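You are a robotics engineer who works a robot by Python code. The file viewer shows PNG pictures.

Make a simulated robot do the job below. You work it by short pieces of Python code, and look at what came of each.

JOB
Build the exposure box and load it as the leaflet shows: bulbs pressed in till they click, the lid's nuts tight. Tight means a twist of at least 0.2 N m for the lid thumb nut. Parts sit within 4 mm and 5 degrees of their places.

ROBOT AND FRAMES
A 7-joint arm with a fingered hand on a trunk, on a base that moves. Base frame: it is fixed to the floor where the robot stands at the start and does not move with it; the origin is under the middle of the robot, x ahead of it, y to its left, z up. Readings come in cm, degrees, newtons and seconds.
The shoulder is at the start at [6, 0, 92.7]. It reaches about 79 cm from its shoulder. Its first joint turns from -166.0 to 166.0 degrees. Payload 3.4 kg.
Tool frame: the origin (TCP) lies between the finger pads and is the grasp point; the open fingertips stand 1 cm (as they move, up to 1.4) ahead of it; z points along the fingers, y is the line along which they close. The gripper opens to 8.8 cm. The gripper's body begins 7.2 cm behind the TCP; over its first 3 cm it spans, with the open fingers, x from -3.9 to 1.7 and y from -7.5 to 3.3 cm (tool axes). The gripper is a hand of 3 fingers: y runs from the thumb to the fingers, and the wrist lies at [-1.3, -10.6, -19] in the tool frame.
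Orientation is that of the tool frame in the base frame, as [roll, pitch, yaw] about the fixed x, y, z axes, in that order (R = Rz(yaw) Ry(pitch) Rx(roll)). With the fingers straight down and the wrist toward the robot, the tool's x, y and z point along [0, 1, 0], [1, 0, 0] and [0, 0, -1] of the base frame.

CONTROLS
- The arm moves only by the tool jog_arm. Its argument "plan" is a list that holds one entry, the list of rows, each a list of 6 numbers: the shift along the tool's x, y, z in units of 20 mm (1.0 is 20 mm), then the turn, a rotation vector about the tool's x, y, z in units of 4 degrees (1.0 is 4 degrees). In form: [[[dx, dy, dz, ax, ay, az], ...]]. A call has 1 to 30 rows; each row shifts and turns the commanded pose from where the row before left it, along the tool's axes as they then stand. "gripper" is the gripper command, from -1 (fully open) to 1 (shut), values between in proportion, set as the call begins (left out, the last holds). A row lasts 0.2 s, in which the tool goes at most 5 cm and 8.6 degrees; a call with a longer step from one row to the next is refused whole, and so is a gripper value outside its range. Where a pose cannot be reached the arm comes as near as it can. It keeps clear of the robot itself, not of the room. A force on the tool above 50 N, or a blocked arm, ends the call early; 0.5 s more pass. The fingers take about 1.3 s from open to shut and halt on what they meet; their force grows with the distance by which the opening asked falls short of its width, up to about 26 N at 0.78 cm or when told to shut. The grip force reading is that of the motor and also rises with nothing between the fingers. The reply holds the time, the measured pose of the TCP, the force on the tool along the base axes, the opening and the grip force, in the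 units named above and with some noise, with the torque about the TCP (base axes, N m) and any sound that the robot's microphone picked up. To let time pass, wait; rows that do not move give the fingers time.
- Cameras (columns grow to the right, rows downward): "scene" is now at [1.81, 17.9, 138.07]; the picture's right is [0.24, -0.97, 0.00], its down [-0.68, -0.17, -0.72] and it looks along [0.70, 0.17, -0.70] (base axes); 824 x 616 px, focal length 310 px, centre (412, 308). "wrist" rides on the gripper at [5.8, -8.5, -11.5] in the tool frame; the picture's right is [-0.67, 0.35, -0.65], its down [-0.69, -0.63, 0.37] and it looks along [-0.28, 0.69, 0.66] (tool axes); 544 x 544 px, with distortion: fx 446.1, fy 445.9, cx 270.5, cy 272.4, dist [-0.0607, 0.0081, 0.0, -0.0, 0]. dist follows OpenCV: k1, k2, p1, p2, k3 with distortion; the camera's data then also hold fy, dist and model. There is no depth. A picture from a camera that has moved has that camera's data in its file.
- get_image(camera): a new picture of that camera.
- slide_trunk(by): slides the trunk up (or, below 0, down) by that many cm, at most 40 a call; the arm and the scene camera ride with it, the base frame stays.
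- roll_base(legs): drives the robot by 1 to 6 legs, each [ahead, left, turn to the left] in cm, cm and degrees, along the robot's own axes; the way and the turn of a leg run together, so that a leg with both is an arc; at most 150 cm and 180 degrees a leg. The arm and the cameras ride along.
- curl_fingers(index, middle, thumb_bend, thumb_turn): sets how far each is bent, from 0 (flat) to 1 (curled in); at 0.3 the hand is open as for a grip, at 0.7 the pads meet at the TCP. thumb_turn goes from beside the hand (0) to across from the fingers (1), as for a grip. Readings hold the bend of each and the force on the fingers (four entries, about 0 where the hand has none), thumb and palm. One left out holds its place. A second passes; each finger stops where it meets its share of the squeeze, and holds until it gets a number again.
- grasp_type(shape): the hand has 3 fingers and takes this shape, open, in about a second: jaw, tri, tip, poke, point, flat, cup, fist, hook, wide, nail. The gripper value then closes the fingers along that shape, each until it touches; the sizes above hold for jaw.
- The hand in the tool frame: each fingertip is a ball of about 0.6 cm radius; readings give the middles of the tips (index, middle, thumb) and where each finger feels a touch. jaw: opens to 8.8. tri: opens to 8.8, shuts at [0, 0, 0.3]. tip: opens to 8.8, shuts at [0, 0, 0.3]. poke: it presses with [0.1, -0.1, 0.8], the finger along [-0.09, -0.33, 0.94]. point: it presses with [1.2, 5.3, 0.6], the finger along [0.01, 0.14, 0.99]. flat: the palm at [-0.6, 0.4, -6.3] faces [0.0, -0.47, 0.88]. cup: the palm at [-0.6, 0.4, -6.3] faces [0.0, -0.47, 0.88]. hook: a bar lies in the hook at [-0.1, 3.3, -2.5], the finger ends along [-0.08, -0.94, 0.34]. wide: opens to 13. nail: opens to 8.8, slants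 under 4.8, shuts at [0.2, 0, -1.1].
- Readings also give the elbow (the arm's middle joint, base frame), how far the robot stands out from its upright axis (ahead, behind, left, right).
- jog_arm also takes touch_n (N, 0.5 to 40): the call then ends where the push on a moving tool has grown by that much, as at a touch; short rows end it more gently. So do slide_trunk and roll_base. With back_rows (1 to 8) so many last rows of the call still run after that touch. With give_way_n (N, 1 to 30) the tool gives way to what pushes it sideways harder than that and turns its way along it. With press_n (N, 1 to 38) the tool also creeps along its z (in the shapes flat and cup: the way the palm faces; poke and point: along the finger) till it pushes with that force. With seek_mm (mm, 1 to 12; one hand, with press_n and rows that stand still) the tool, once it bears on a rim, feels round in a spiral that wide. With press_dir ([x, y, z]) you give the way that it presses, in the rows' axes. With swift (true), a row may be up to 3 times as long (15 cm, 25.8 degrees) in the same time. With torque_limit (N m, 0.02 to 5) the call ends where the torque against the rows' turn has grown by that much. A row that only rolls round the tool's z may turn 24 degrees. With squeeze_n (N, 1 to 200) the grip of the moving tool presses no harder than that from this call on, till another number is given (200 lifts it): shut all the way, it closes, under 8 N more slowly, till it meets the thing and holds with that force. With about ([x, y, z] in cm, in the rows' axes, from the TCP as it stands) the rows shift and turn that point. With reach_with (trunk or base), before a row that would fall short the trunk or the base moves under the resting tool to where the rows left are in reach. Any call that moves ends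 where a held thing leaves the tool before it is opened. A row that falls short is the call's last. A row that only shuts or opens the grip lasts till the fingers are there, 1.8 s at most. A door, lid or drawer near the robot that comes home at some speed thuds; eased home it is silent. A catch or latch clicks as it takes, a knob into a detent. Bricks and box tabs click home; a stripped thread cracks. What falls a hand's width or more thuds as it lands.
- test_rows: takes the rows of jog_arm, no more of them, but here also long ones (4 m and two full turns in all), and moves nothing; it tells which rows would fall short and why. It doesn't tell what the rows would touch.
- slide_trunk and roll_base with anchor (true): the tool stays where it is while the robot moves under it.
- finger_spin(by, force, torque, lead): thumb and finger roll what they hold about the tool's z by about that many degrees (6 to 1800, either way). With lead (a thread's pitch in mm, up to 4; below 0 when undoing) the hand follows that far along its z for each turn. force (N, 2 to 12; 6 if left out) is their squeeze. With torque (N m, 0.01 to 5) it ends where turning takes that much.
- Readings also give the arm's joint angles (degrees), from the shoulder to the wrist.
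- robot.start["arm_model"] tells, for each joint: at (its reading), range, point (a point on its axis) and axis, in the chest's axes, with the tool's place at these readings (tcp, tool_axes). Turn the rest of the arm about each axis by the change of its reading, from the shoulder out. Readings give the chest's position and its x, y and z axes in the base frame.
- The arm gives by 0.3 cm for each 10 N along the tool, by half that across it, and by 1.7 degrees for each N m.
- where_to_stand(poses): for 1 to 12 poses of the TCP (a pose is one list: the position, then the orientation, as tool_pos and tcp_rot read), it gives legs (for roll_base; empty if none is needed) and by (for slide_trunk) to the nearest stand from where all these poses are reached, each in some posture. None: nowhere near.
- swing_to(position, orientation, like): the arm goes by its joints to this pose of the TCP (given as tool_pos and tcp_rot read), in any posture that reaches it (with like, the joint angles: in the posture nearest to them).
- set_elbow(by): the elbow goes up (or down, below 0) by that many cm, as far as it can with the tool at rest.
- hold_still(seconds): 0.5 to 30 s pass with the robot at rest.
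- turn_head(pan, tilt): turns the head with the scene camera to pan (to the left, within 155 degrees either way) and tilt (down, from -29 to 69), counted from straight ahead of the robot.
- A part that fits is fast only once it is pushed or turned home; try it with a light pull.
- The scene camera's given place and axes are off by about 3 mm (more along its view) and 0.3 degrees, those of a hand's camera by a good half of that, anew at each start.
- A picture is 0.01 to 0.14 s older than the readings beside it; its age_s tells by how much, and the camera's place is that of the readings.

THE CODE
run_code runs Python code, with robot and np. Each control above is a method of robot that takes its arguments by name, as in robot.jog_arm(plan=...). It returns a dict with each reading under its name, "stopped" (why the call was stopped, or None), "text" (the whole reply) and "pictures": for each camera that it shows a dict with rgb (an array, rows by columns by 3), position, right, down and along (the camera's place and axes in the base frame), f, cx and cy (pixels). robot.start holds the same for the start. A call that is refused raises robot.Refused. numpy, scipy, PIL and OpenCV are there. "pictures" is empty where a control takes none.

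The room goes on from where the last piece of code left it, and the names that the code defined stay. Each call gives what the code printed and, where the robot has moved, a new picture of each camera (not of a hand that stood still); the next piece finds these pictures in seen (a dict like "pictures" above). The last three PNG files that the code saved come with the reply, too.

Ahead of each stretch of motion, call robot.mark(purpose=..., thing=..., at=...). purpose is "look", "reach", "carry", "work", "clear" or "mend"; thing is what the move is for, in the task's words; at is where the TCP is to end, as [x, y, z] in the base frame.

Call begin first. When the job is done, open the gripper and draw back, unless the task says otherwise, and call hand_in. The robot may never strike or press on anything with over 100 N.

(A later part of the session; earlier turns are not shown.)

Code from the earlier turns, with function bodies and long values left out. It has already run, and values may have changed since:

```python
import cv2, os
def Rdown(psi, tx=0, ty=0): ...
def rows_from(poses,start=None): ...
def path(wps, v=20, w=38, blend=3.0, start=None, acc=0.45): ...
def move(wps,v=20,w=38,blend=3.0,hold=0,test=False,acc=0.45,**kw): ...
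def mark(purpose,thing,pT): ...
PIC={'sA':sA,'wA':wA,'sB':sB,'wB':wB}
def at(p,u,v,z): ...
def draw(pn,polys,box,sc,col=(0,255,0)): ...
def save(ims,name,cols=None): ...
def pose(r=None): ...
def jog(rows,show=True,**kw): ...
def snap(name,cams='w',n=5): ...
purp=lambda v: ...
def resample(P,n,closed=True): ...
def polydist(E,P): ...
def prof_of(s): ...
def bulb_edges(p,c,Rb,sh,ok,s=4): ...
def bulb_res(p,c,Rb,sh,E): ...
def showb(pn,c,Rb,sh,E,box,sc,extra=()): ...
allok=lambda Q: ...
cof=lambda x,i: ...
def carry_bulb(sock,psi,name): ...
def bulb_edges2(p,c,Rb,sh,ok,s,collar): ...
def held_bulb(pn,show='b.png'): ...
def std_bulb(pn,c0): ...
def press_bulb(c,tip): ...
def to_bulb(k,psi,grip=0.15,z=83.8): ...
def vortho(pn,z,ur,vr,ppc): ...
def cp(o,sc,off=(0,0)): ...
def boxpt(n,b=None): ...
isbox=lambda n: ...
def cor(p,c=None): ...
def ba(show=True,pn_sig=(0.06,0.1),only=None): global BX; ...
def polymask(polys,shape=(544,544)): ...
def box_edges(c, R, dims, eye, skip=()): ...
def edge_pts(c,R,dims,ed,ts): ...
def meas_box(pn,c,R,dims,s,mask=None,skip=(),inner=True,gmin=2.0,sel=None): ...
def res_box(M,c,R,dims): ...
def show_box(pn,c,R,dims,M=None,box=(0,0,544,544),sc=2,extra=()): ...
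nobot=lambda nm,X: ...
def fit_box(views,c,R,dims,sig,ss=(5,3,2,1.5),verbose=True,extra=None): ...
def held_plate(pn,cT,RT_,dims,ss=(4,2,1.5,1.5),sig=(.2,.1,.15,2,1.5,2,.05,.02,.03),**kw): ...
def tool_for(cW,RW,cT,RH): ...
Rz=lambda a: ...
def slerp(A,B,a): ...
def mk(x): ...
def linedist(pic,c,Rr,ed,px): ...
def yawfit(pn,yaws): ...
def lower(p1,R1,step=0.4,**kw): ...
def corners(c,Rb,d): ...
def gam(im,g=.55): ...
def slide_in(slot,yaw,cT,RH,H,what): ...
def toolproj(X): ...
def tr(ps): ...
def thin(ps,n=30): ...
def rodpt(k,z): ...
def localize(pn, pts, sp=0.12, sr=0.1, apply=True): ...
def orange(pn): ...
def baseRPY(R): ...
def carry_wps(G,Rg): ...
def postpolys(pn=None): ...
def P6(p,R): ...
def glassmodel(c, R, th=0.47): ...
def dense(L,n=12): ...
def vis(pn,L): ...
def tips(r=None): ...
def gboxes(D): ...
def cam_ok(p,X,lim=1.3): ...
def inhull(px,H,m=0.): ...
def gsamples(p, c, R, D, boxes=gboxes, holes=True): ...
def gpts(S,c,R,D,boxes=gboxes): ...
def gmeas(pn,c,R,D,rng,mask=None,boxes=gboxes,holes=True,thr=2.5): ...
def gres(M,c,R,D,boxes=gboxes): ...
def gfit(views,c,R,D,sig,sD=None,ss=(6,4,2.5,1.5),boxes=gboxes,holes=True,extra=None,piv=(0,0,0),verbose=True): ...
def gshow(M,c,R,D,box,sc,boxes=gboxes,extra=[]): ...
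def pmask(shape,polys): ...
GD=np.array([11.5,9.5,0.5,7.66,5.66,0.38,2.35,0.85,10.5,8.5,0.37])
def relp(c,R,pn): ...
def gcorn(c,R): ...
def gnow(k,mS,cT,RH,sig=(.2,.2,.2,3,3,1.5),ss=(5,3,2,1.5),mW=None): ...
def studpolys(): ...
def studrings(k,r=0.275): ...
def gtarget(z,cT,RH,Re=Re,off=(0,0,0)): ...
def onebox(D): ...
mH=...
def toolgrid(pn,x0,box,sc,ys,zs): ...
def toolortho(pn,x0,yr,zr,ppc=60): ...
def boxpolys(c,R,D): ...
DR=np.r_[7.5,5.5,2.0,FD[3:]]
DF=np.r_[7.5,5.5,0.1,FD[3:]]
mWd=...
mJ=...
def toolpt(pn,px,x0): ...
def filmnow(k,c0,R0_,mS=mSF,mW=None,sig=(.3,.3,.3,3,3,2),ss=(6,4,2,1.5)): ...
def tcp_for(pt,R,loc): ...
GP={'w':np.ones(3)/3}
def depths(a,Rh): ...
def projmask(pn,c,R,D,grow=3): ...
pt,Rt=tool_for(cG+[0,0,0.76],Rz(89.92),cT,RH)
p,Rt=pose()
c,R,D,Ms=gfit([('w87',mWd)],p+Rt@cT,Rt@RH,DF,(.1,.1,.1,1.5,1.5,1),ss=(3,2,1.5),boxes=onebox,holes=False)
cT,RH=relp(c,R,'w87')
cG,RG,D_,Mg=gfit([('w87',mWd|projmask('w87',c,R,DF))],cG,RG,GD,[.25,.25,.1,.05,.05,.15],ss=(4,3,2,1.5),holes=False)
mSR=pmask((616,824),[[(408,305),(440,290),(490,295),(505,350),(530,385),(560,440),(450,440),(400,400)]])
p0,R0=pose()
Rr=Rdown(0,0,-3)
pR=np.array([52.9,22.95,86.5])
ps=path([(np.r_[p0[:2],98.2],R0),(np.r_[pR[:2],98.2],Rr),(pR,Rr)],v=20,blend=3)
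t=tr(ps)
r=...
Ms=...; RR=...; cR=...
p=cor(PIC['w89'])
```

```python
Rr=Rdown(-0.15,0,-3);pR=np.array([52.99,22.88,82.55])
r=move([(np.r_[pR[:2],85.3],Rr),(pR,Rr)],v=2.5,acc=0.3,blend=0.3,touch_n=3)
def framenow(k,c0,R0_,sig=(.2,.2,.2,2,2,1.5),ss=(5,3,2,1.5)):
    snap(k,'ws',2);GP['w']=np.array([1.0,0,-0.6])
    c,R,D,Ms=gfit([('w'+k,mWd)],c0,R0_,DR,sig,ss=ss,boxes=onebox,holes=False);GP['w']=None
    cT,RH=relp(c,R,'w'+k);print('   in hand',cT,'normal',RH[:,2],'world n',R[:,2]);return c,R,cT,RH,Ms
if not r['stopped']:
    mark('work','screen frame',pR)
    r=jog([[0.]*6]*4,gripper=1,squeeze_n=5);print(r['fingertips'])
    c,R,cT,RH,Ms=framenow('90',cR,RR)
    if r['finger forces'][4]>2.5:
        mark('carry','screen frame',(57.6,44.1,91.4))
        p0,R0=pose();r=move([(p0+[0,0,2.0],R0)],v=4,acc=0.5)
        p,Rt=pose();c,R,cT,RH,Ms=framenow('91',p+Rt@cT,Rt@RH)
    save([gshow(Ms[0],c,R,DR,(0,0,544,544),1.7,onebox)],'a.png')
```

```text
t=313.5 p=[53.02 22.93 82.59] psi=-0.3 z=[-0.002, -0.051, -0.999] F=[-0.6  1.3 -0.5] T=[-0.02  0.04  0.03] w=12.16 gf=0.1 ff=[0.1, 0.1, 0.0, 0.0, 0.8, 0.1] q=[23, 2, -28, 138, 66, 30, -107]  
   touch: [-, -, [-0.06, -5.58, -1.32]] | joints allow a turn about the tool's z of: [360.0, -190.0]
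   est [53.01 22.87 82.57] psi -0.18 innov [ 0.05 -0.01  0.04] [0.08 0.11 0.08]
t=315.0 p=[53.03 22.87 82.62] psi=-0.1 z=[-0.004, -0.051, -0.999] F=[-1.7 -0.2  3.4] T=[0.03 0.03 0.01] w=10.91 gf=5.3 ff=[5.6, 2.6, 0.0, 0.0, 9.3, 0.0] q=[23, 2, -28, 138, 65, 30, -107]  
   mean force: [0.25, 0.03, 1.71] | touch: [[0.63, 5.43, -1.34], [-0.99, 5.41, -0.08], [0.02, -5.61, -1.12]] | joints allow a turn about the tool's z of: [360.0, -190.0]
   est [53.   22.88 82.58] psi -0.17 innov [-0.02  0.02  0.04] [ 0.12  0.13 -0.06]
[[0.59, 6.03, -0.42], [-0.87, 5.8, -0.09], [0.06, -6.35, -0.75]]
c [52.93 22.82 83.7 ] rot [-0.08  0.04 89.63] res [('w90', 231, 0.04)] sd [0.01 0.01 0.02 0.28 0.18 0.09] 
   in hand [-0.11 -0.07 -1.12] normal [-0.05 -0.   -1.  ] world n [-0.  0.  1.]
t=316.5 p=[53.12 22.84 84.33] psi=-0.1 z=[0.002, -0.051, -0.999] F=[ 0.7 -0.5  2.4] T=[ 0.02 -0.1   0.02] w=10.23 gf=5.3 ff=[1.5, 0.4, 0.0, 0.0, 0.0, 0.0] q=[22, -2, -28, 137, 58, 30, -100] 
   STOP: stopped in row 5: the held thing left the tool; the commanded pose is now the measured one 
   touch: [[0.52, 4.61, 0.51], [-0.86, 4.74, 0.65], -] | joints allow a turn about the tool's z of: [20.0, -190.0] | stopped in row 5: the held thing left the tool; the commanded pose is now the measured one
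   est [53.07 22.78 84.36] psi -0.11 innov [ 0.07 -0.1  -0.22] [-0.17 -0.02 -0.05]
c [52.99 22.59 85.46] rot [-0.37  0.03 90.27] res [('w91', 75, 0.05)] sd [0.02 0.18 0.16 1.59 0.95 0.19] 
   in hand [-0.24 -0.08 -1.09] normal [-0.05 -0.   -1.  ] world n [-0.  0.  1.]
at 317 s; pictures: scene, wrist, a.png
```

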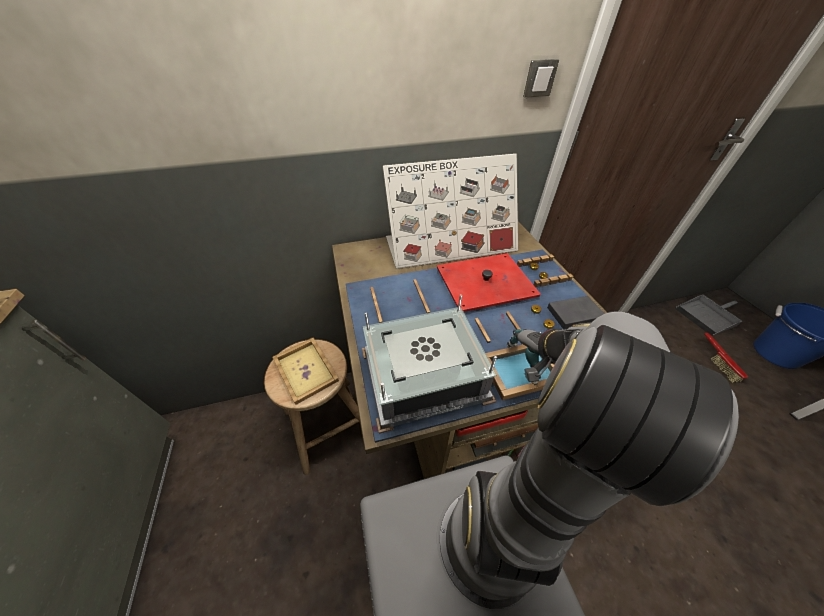

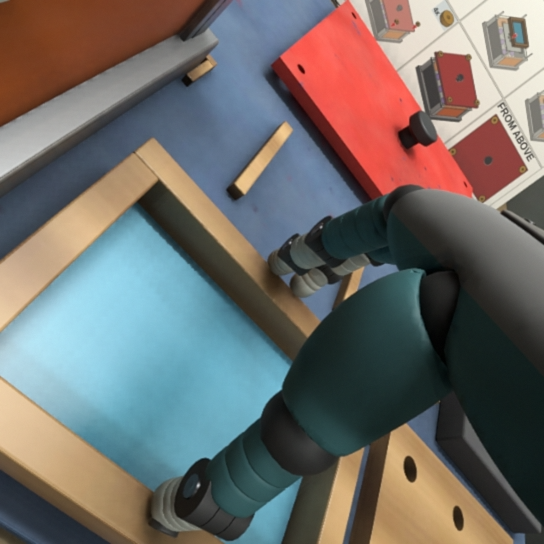

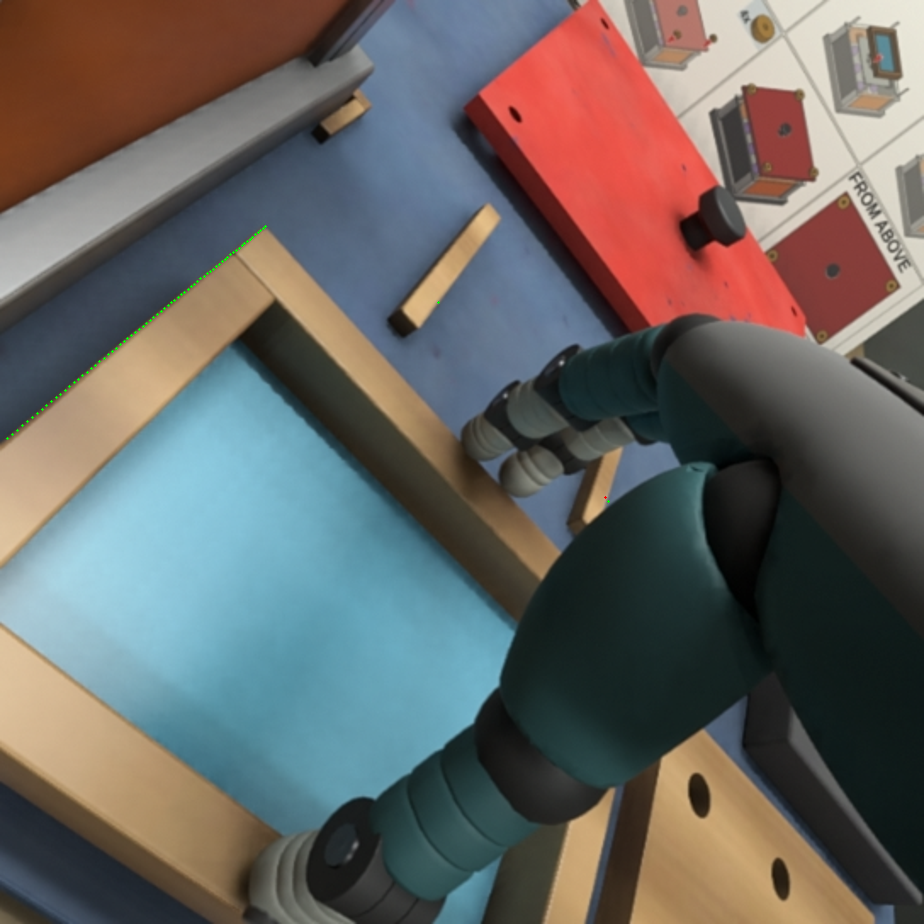

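```python
mark('mend','screen frame',(52.5,22.9,82.9))
r=jog([[0,0,-0.2,0,0,0]]+[[0.]*6]*2,gripper=-0.9);print(r['fingertips'])
snap('92','ws',2);GP['w']=np.array([1.0,0,-0.6])
cR,RR,D_,Ms=gfit([('w92',mWd)],(52.6,22.8,83.7),Rz(89.7),DR,[.7,.5,.05,.1,.1,2],ss=(14,9,5,3,2,1.5),boxes=onebox,holes=False);GP['w']=None
ks=['92','89','61','62','90','69','91','70','63','B']
ims=[]
for k in ks:
    im=PIC['w'+k]['rgb'];g=(255*(im/255.)**0.7).astype(np.uint8);g=cv2.resize(g[424:544,130:250],None,fx=3,fy=3,interpolation=cv2.INTER_CUBIC)
    cv2.putText(g,k+' '+str(PIC['w'+k].get('r',{}).get('fingertips',[0,0,0])[2]),(5,15),0,.5,(255,255,0),1);ims.append(g)
save(ims,'a.png',5)
```

```text
t=318.4 p=[53.06 22.82 84.51] psi=-0.1 z=[-0.0, -0.051, -0.999] F=[ 0.6 -0.3  0.3] T=[ 0.03 -0.01 -0.02] w=12.36 gf=0.1 ff=[0.1, 0.1, 0.0, 0.0, 0.0, 0.0] q=[22, -2, -28, 137, 57, 30, -98]  
   mean force: [0.16, -0.22, -0.04] | joints allow a turn about the tool's z of: [20.0, -190.0]
   est [53.04 22.83 84.65] psi -0.12 innov [-0.06  0.05 -0.21] [0.1  0.02 0.01]
[[0.5, 6.68, -0.89], [-0.99, 6.78, -0.77], [0.01, -6.79, -0.98]]
c [52.48 22.81 83.44] rot [ 0.04  0.12 89.89] res [('w92', 198, 0.17)] sd [0.01 0.01 0.02 0.1  0.09 0.11]
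at 318 s; pictures: scene, wrist, a.png
```

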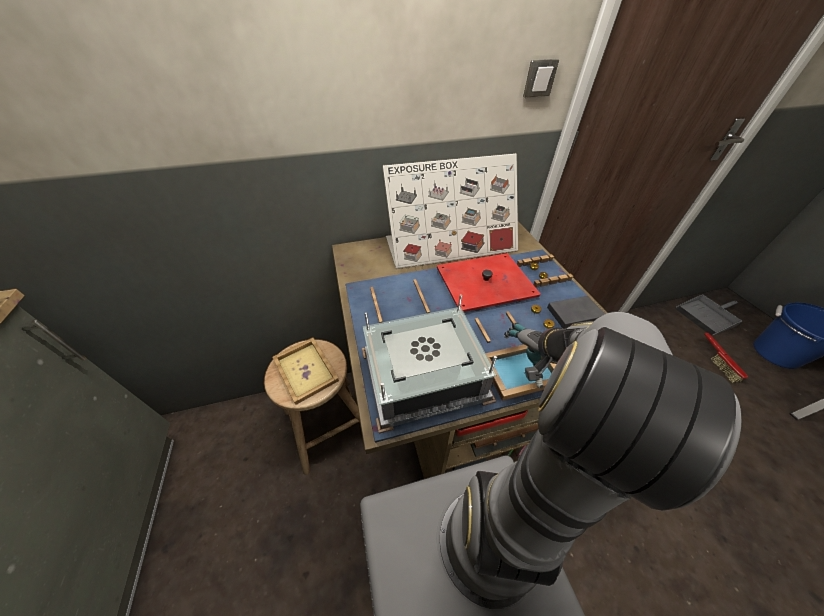

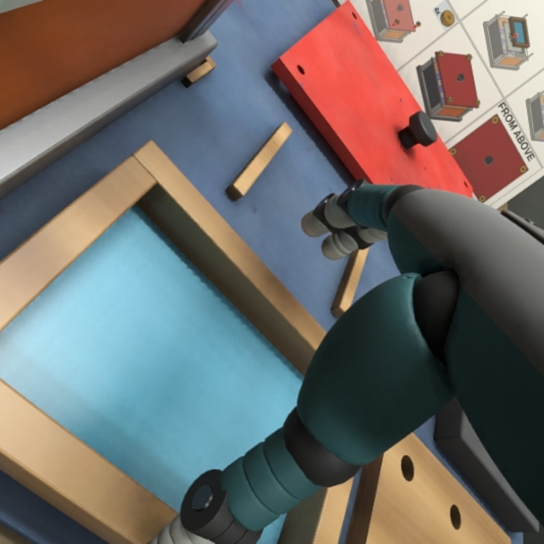

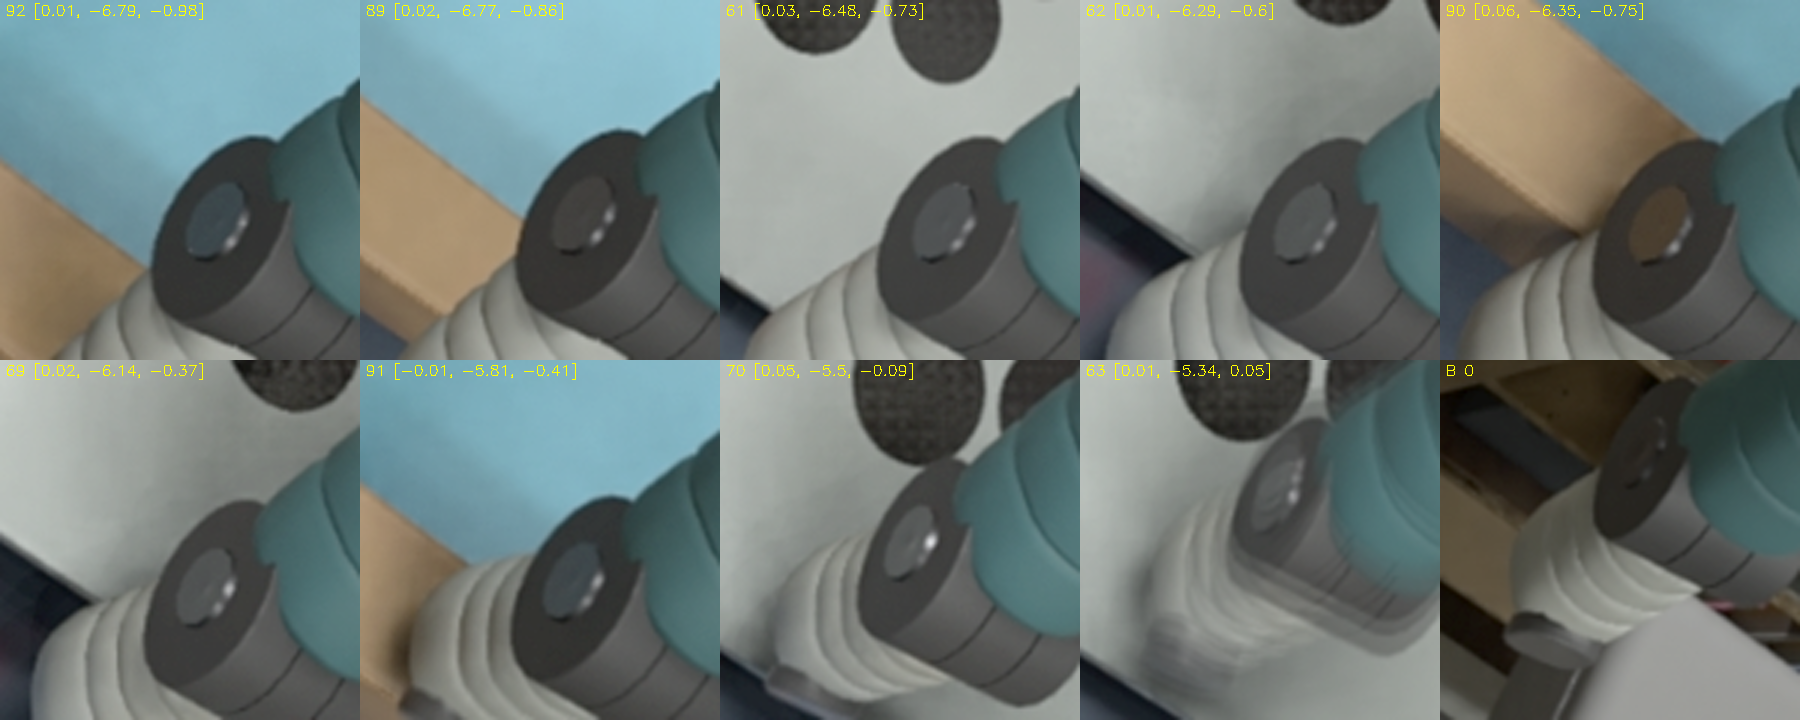

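```python
caps={'92':(218,222),'89':(584-360,216),'61':(945-720,223),'62':(1306-1080,224),'90':(1659-1440,225),'69':(205,587-360),'91':(573-360,581-360),'70':(910-720,542-360),'B':(1650-1440,450-360)}
for k,(x,y) in caps.items():
    px=(130+(x+.5)/3-.5,424+(y+.5)/3-.5);tp=np.array(PIC['w'+k]['r']['fingertips'][2][1:]) if k!='B' else np.array([-5,0.12])
    o=[]
    for x0 in(0.6,0.75):
        ip=toolpt('w'+k,px,x0);d=tp-ip;o.append((ip.round(2),round(np.linalg.norm(d),2),round(np.degrees(np.arctan2(-d[0],d[1])))))
    print(k,tp,o)
GP['w']=np.array([1.0,0,-0.6])
for k in('91','92'):
    c_,R_,D_,Ms=gfit([('w'+k,mWd if k=='92' else mJ|mWd)],(52.48,22.8,83.6),Rz(89.7),DR,[.3,.3,.3,2,2,2],ss=(8,5,3,2,1.5),boxes=onebox,holes=False);print(relp(c_,R_,'w'+k)[0],R_[:,2])
GP['w']=None
save([gshow(Ms[0],c_,R_,DR,(0,0,544,544),1.7,onebox)],'a.png')
```

```text
92 [-6.79 -0.98] [(array([-5.54, -2.28]), np.float64(1.81), 44), (array([-5.62, -2.55]), np.float64(1.96), 37)]
89 [-6.77 -0.86] [(array([-5.49, -2.33]), np.float64(1.95), 41), (array([-5.58, -2.59]), np.float64(2.1), 34)]
61 [-6.48 -0.73] [(array([-5.55, -2.39]), np.float64(1.9), 29), (array([-5.63, -2.65]), np.float64(2.1), 24)]
62 [-6.29 -0.6 ] [(array([-5.55, -2.41]), np.float64(1.95), 22), (array([-5.64, -2.67]), np.float64(2.17), 17)]
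90 [-6.35 -0.75] [(array([-5.56, -2.32]), np.float64(1.75), 27), (array([-5.65, -2.58]), np.float64(1.96), 21)]
69 [-6.14 -0.37] [(array([-5.57, -2.14]), np.float64(1.86), 18), (array([-5.66, -2.41]), np.float64(2.09), 13)]
91 [-5.81 -0.41] [(array([-5.53, -2.21]), np.float64(1.82), 9), (array([-5.62, -2.48]), np.float64(2.08), 5)]
70 [-5.5  -0.09] [(array([-5.19, -1.6 ]), np.float64(1.54), 12), (array([-5.29, -1.89]), np.float64(1.81), 7)]
B [-5.    0.12] [(array([-4.33, -1.23]), np.float64(1.51), 26), (array([-4.45, -1.53]), np.float64(1.73), 18)]
c [52.3  22.73 83.74] rot [-0.12  0.09 90.32] res [('w91', 179, 0.04)] sd [0.01 0.01 0.03 0.55 0.31 0.14] 
[-0.02 -0.77  0.62] [-0.  0.  1.]
c [52.5  22.79 83.67] rot [ 2.34  2.35 89.99] res [('w92', 214, 0.05)] sd [0.01 0.01 0.03 0.31 0.21 0.13] 
[ 0.01 -0.54  0.98] [0.05 0.   1.  ]
at 318 s; pictures: a.png
```

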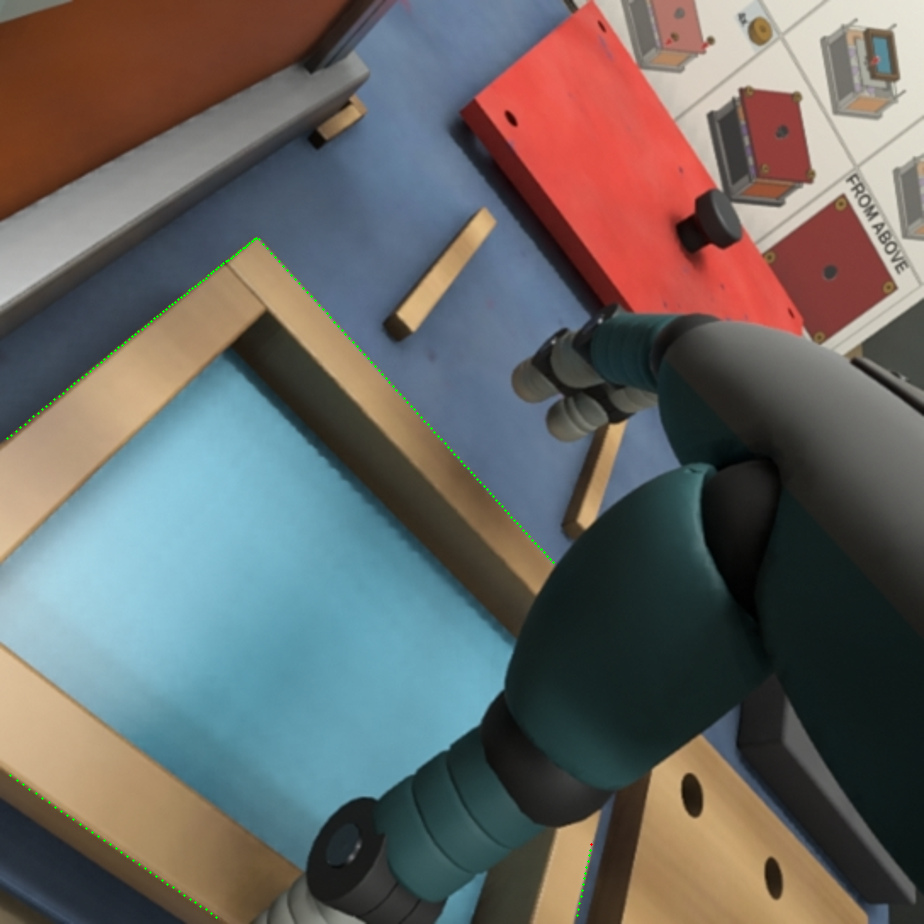

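```python
cR=np.array([52.3,22.75,83.72]);RR=Rz(90.3)
Rr=Rdown(0.3,0,-4);pR=np.array([51.9,22.85,82.6])
mark('mend','screen frame',pR)
r=move([(np.r_[pR[:2],84.4],Rr),(pR,Rr)],v=2.5,acc=0.3,blend=0.3,touch_n=3,gripper=-0.93);print(r['fingertips'])
c,R,cT,RH,Ms=framenow('93',cR,RR,sig=(.3,.3,.1,.5,.5,1.5))
save([gshow(Ms[0],c,R,DR,(0,0,544,544),1.7,onebox)],'a.png')
```

```text
t=320.4 p=[51.92 22.94 82.59] psi=0.2 z=[-0.003, -0.07, -0.998] F=[-0.6 -0.  -0.3] T=[-0.01  0.03  0.01] w=12.54 gf=0.0 ff=[0.1, 0.0, 0.0, 0.0, 0.0, 0.1] q=[23, -1, -29, 140, 64, 29, -108]  
   joints allow a turn about the tool's z of: [20.0, -190.0]
   est [51.92 22.87 82.61] psi 0.25 innov [0.06 0.04 0.02] [ 0.23 -0.02  0.13]
[[0.52, 6.8, -0.99], [-0.95, 6.93, -0.9], [-0.03, -6.83, -1.13]]
c [52.1  22.79 83.65] rot [ 0.02 -0.02 89.8 ] res [('w93', 234, 0.04)] sd [0.   0.01 0.02 0.23 0.16 0.08] 
   in hand [-0.15  0.18 -1.04] normal [-0.07 -0.   -1.  ] world n [-0. -0.  1.]
at 320 s; pictures: scene, wrist, a.png
```

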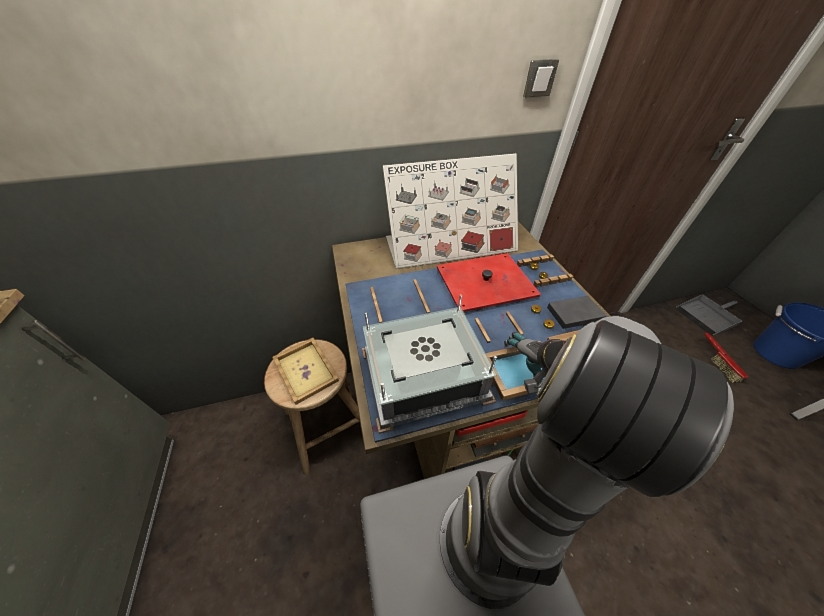

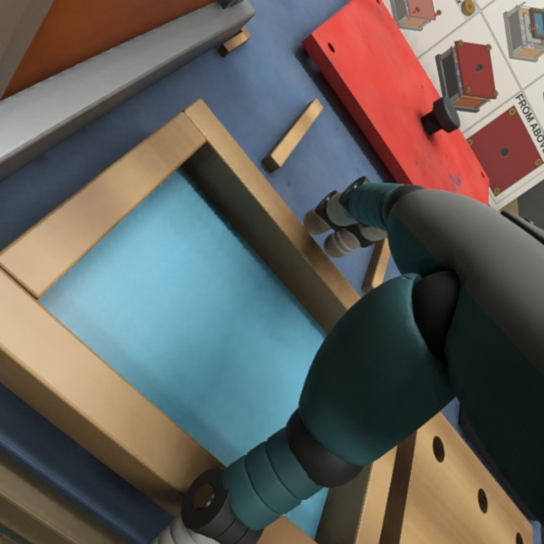

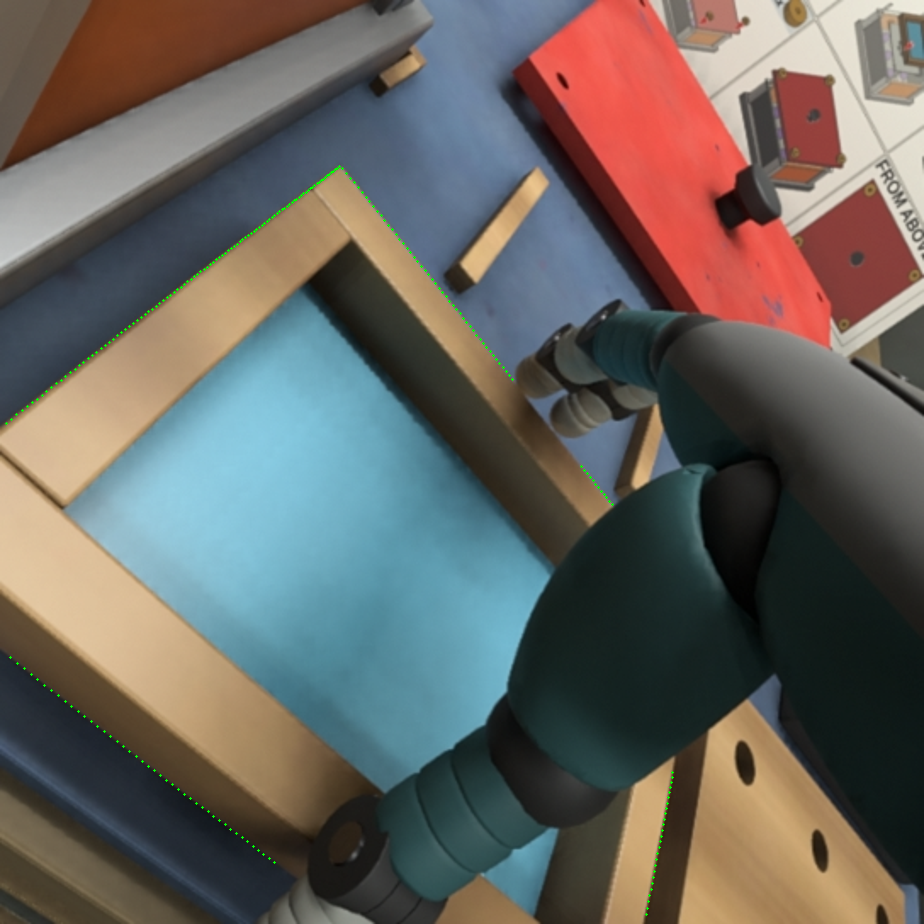

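```python
r=jog([[0.02,-0.2,0,0,0,-0.1]]+[[0.]*6]*1)
r=jog([[0.]*6]*5,gripper=1,squeeze_n=6);print(r['fingertips'])
c,R,cT,RH,Ms=framenow('94',c,R,sig=(.3,.3,.1,.5,.5,1.5))
save([gshow(Ms[0],c,R,DR,(0,0,544,544),1.7,onebox),draw('w94',[],(130,424,250,544),6)],'a.png')
```

```text
t=321.0 p=[51.64 22.89 82.67] psi=0.8 z=[-0.001, -0.072, -0.997] F=[-0.2  0.5 -0.7] T=[-0.01 -0.03  0.01] w=12.54 gf=0.0 ff=[0.0, 0.0, 0.0, 0.0, 0.0, 0.0] q=[23, -1, -29, 140, 64, 29, -110]  
   joints allow a turn about the tool's z of: [20.0, -190.0]
   est [51.55 22.9  82.61] psi 0.68 innov [ 0.13 -0.03  0.02] [ 0.03 -0.11 -0.12]
t=322.9 p=[51.61 22.9  82.72] psi=0.8 z=[0.001, -0.071, -0.997] F=[-0.8  0.5  2.7] T=[-0.   -0.05  0.01] w=10.98 gf=5.8 ff=[5.6, 3.1, 0.1, 0.0, 8.0, 0.1] q=[23, -1, -29, 140, 64, 29, -110]  
   mean force: [0.03, 0.19, 0.86] | touch: [[0.56, 5.59, -1.28], [-0.94, 5.5, -0.23], [0.01, -5.47, -1.25]] | joints allow a turn about the tool's z of: [20.0, -190.0]
   est [51.57 22.89 82.63] psi 0.70 innov [ 0.06 -0.01  0.06] [-0.08 -0.08 -0.09]
[[0.53, 6.14, -0.52], [-0.82, 5.87, -0.2], [0.09, -6.1, -0.62]]
c [52.24 22.79 83.7 ] rot [-0.09  0.12 89.78] res [('w94', 178, 0.05)] sd [0.01 0.02 0.04 0.4  0.36 0.09] 
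   in hand [-0.19  0.67 -1.07] normal [-0.07 -0.   -1.  ] world n [0. 0. 1.]
at 323 s; pictures: scene, wrist, a.png
```

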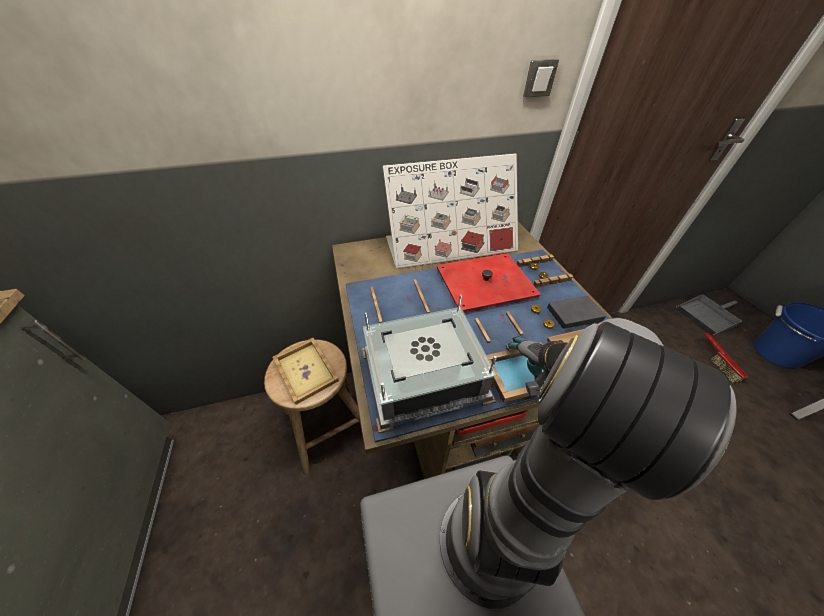

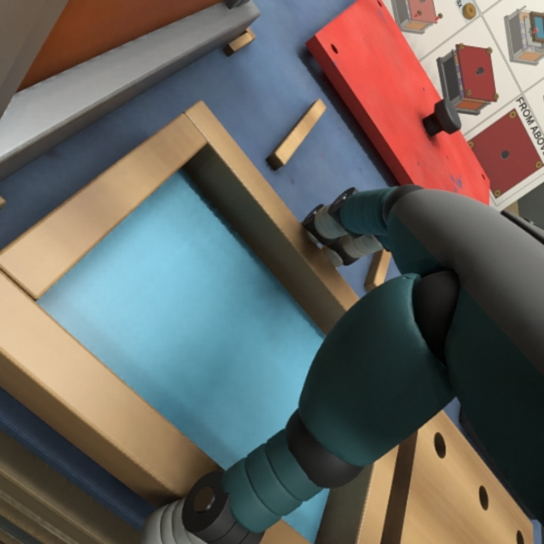

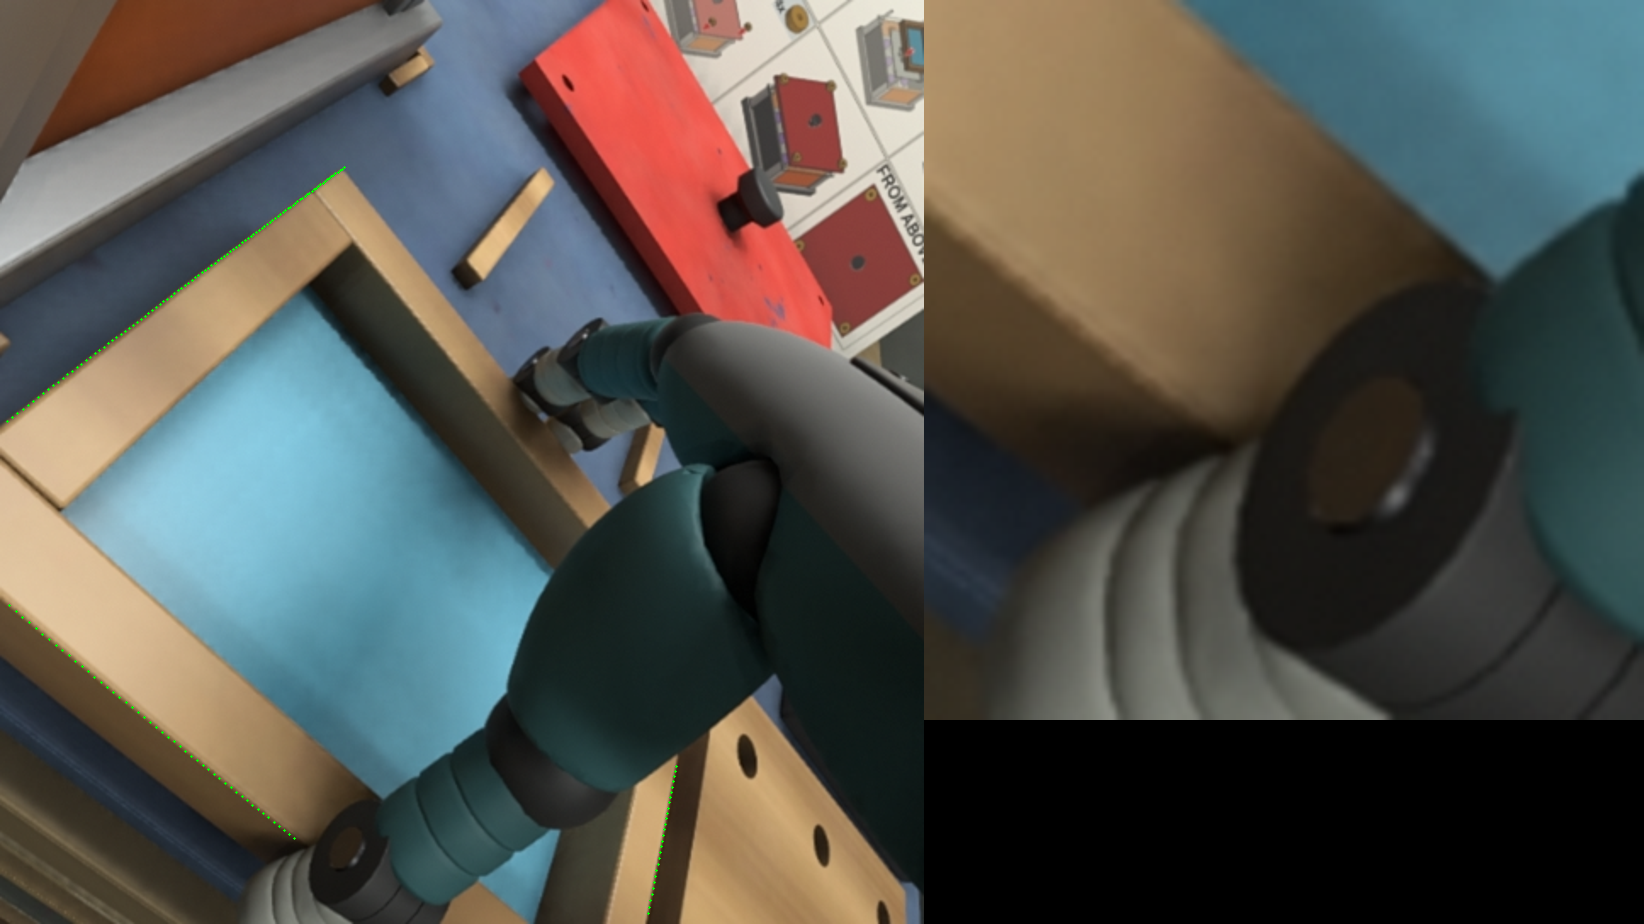

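```python
cT0=np.array([-0.19,0.15,-1.07]);p,Rt=pose()
c,R,cT,RH,Ms=framenow('94',p+Rt@cT0,Rz(89.8),sig=(.1,.1,.1,.5,.5,1.5),ss=(3,2,1.5))
mark('carry','screen frame',(57.6,44.1,91.4))
p0,R0=pose();r=jog(rows_from([(p0+[0,0,z],R0) for z in(0.08,0.2,0.36,0.54,0.7)]));print(r['fingertips'])
p,Rt=pose();c,R,cT,RH,Ms=framenow('95',p+Rt@(cT+[0,0,0.1]),Rt@RH,ss=(5,3,2,1.5))
save([gshow(Ms[0],c,R,DR,(0,0,544,544),1.7,onebox),draw('w95',[],(130,424,250,544),6)],'a.png')
```

```text
c [51.64 22.79 83.71] rot [-0.01  0.12 89.79] res [('w94', 233, 0.04)] sd [0.01 0.01 0.02 0.23 0.16 0.09] 
   in hand [-0.18  0.07 -1.07] normal [-0.07 -0.   -1.  ] world n [0. 0. 1.]
t=324.3 p=[51.48 22.84 83.1 ] psi=0.8 z=[-0.002, -0.072, -0.997] F=[-0.8 -0.1 -0.9] T=[ 0.01 -0.    0.01] w=11.00 gf=6.0 ff=[5.7, 3.9, 0.0, 0.0, 9.1, 0.0] q=[23, -2, -29, 140, 61, 30, -106]  
   touch: [[0.54, 5.56, -1.18], [-0.92, 5.46, -0.19], [-0.07, -5.47, -1.05]] | joints allow a turn about the tool's z of: [20.0, -190.0]
   est [51.56 22.9  83.29] psi 0.71 innov [-0.04  0.01 -0.18] [ 0.11 -0.04 -0.06]
[[0.58, 5.96, -0.47], [-0.82, 5.87, -0.2], [0.0, -6.07, -0.63]]
c [51.61 22.8  84.33] rot [ 0.54 -0.23 90.13] res [('w95', 233, 0.04)] sd [0.01 0.01 0.02 0.28 0.18 0.09] 
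   in hand [-0.17  0.05 -1.03] normal [-0.08  0.   -1.  ] world n [ 0.   -0.01  1.  ]
at 324 s; pictures: scene, wrist, a.png
```

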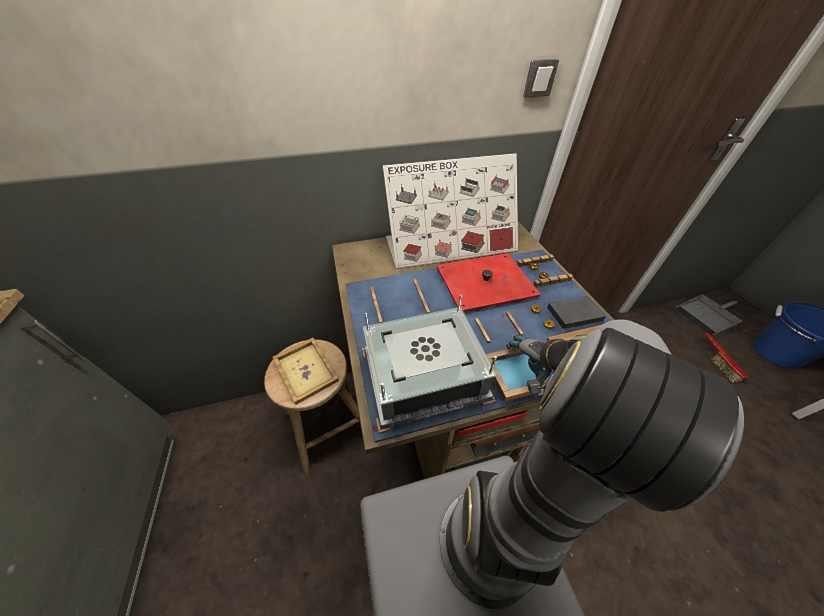

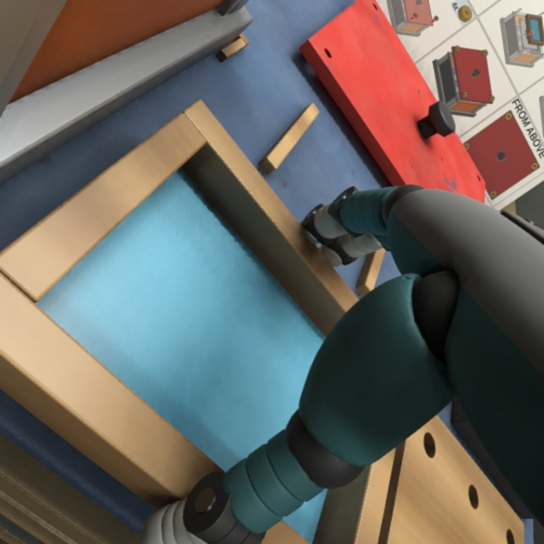

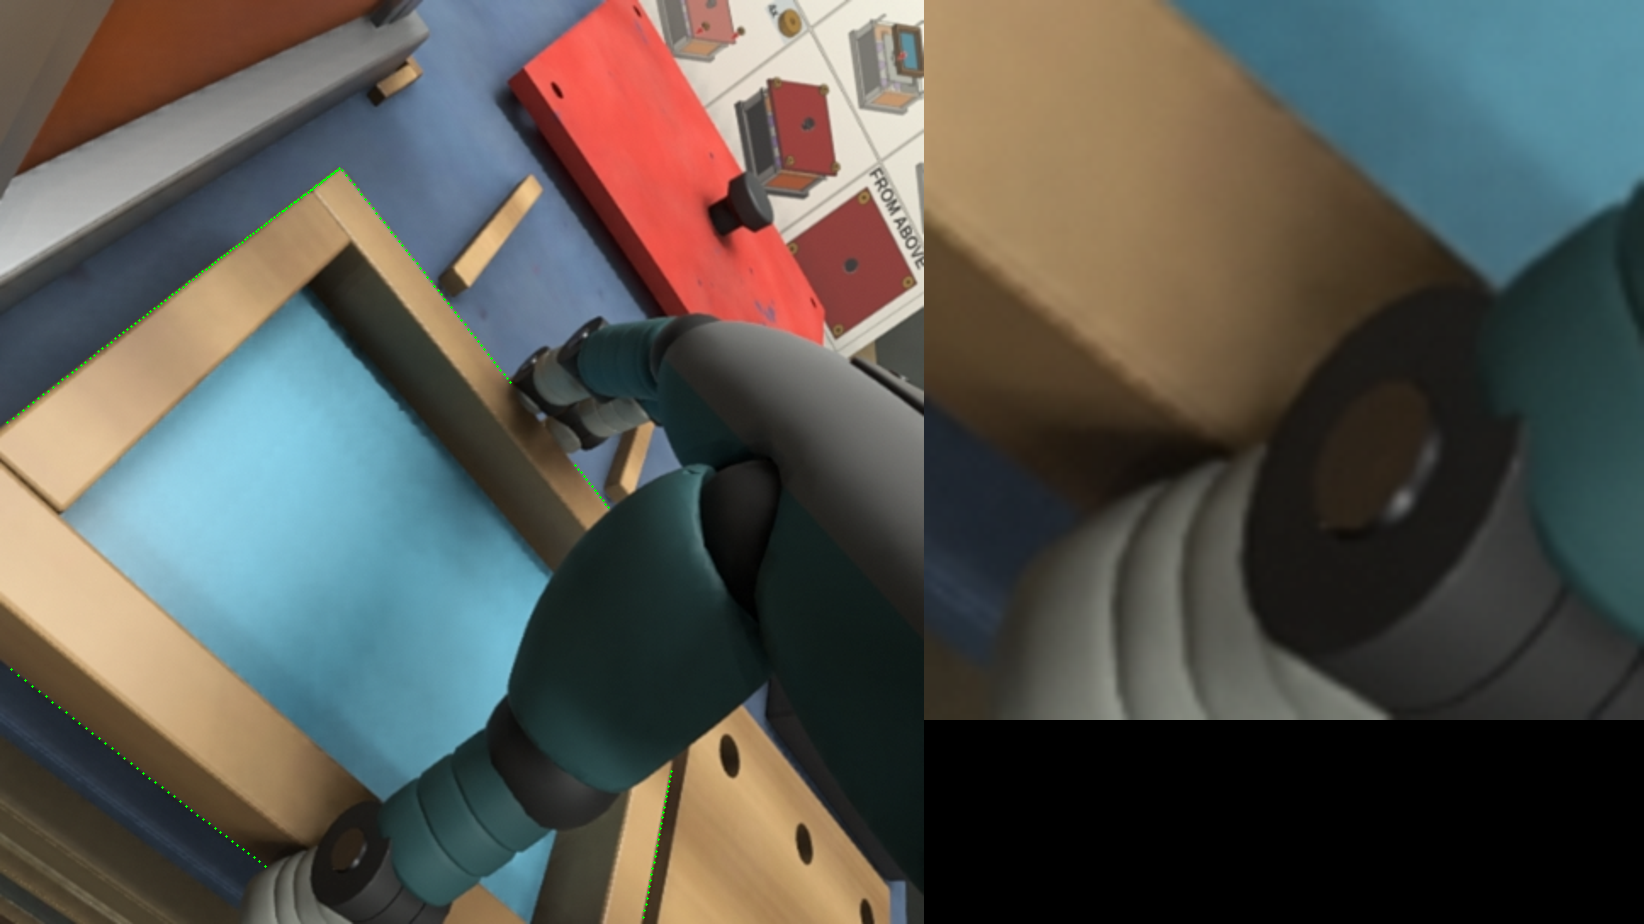

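```python
p0,R0=pose();r=move([(p0+[0.2,-0.1,2.5],R0)],v=3.5,acc=0.6)
p,Rt=pose();c,R,cT,RH,Ms=framenow('96',p+Rt@cT,Rt@RH,ss=(4,3,2,1.5))
p0,R0=pose()
pt,Rt=tool_for(np.array([57.66,44.12,90.55+0.85+2.0+0.7]),Rz(89.88),cT,RH);print(pt,Rt[:,2])
wps=[(np.array([53.5,23.0,98.0]),slerp(R0,Rt,0.5)),(np.r_[pt[:2],98.0],Rt),(pt,Rt)]
ps=path(wps,v=11,w=30,blend=2.5,acc=0.7);t=tr(ps);print(len(ps),t)
print([p_.round(1).tolist() for p_,R_ in ps])
```

```text
t=326.1 p=[51.66 22.84 85.83] psi=0.8 z=[-0.002, -0.072, -0.997] F=[ 0.2  0.1 -1. ] T=[ 0.04 -0.02  0.01] w=10.76 gf=6.0 ff=[6.0, 3.8, 0.0, 0.1, 9.3, 0.0] q=[24, -6, -28, 138, 50, 31, -95]  
   touch: [[0.56, 5.53, -1.17], [-0.82, 5.5, -0.12], [-0.03, -5.52, -1.07]] | joints allow a turn about the tool's z of: [20.0, -190.0]
   est [51.74 22.82 85.79] psi 0.72 innov [-0.11  0.11 -0.02] [ 0.08 -0.05 -0.04]
c [51.76 22.75 86.76] rot [-0.93  1.89 89.69] res [('w96', 213, 0.04)] sd [0.01 0.01 0.02 0.32 0.22 0.1 ] 
   in hand [-0.14  0.01 -0.97] normal [-0.04  0.01 -1.  ] world n [0.01 0.03 1.  ]
[57.65 44.22 93.13] [ 0.01 -0.04 -1.  ]
22 every row is in reach
[[51.8, 22.8, 86.1], [51.9, 22.8, 86.9], [52.1, 22.9, 88.4], [52.4, 22.9, 90.3], [52.7, 22.9, 92.4], [53.0, 22.9, 94.5], [53.3, 23.1, 96.5], [53.7, 24.0, 97.7], [54.0, 25.8, 98.0], [54.5, 27.9, 98.0], [54.9, 29.9, 98.0], [55.3, 32.0, 98.0], [55.7, 34.1, 98.0], [56.1, 36.2, 98.0], [56.5, 38.2, 98.0], [56.9, 40.3, 98.0], [57.3, 42.4, 98.0], [57.6, 43.7, 97.3], [57.7, 44.2, 95.7], [57.7, 44.2, 94.3], [57.7, 44.2, 93.4], [57.7, 44.2, 93.1]]
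at 326 s; pictures: scene, wrist
```

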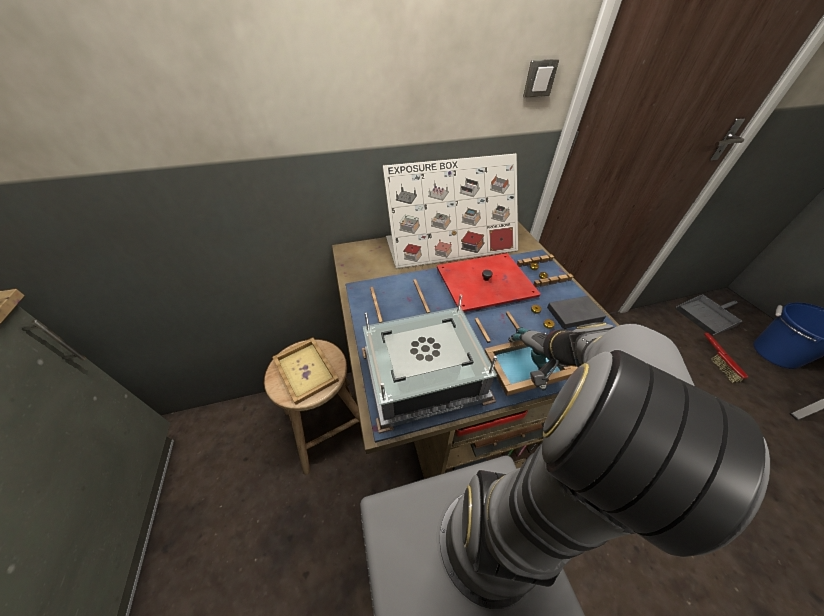

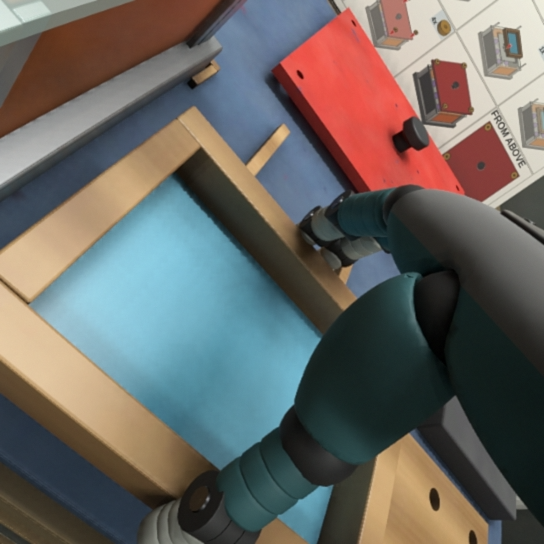

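```python
wps=[(np.array([53.5,22.8,98.3]),slerp(R0,Rt,0.5)),(np.r_[pt[:2],98.3],Rt),(pt+[0,0,0.2],Rt)]
r=jog(rows_from(path(wps,v=12,w=30,blend=2.5,acc=0.7)))
p,Rt=pose();c,R,cT,RH,Ms=framenow('97',p+Rt@cT,Rt@RH,sig=(.2,.2,.2,3,3,1.5),ss=(8,5,3,2,1.5))
cG,RG,D_,Mg=gfit([('w97',mWd|projmask('w97',c,R,DR))],cG,RG,GD,[.25,.25,.1,.05,.05,.15],ss=(5,3,2,1.5),holes=False)
print(c-cG)
save([gshow(Ms[0],c,R,DR,(0,0,544,544),1.7,onebox),gshow(Mg[0],cG,RG,GD,(0,0,300,300),3)],'a.png')
```

```text
t=327.8 p=[52.81 22.7  93.98] psi=0.6 z=[0.004, -0.063, -0.998] F=[-0.3 -0.1  0.3] T=[ 0.01 -0.01  0.02] w=9.32 gf=0.0 ff=[0.0, 0.1, 0.0, 0.0, 0.0, 0.1] q=[27, -15, -21, 129, 31, 42, -71] 
   STOP: stopped in row 7: the held thing left the tool; the commanded pose is now the measured one 
   joints allow a turn about the tool's z of: [210.0, -130.0] | stopped in row 7: the held thing left the tool; the commanded pose is now the measured one
   est [52.76 22.72 94.01] psi 0.63 innov [ -4.89 -21.5    0.68] [ 0.32 -1.34  0.25]
c [52.73 22.84 94.95] rot [-0.16  2.44 90.12] res [('w97', 25, 0.23)] sd [0.04 0.18 0.07 1.34 0.92 1.05] 
   in hand [ 0.07 -0.03 -0.94] normal [-0.03  0.03 -1.  ] world n [0.03 0.03 1.  ]
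c [58.05 44.22 90.48] rot [ 0.01 -0.02 89.85] res [('w97', 130, 0.11)] sd [0.02 0.08 0.06 0.05 0.05 0.08] 
[ -5.32 -21.38   4.47]
at 328 s; pictures: scene, wrist, a.png
```

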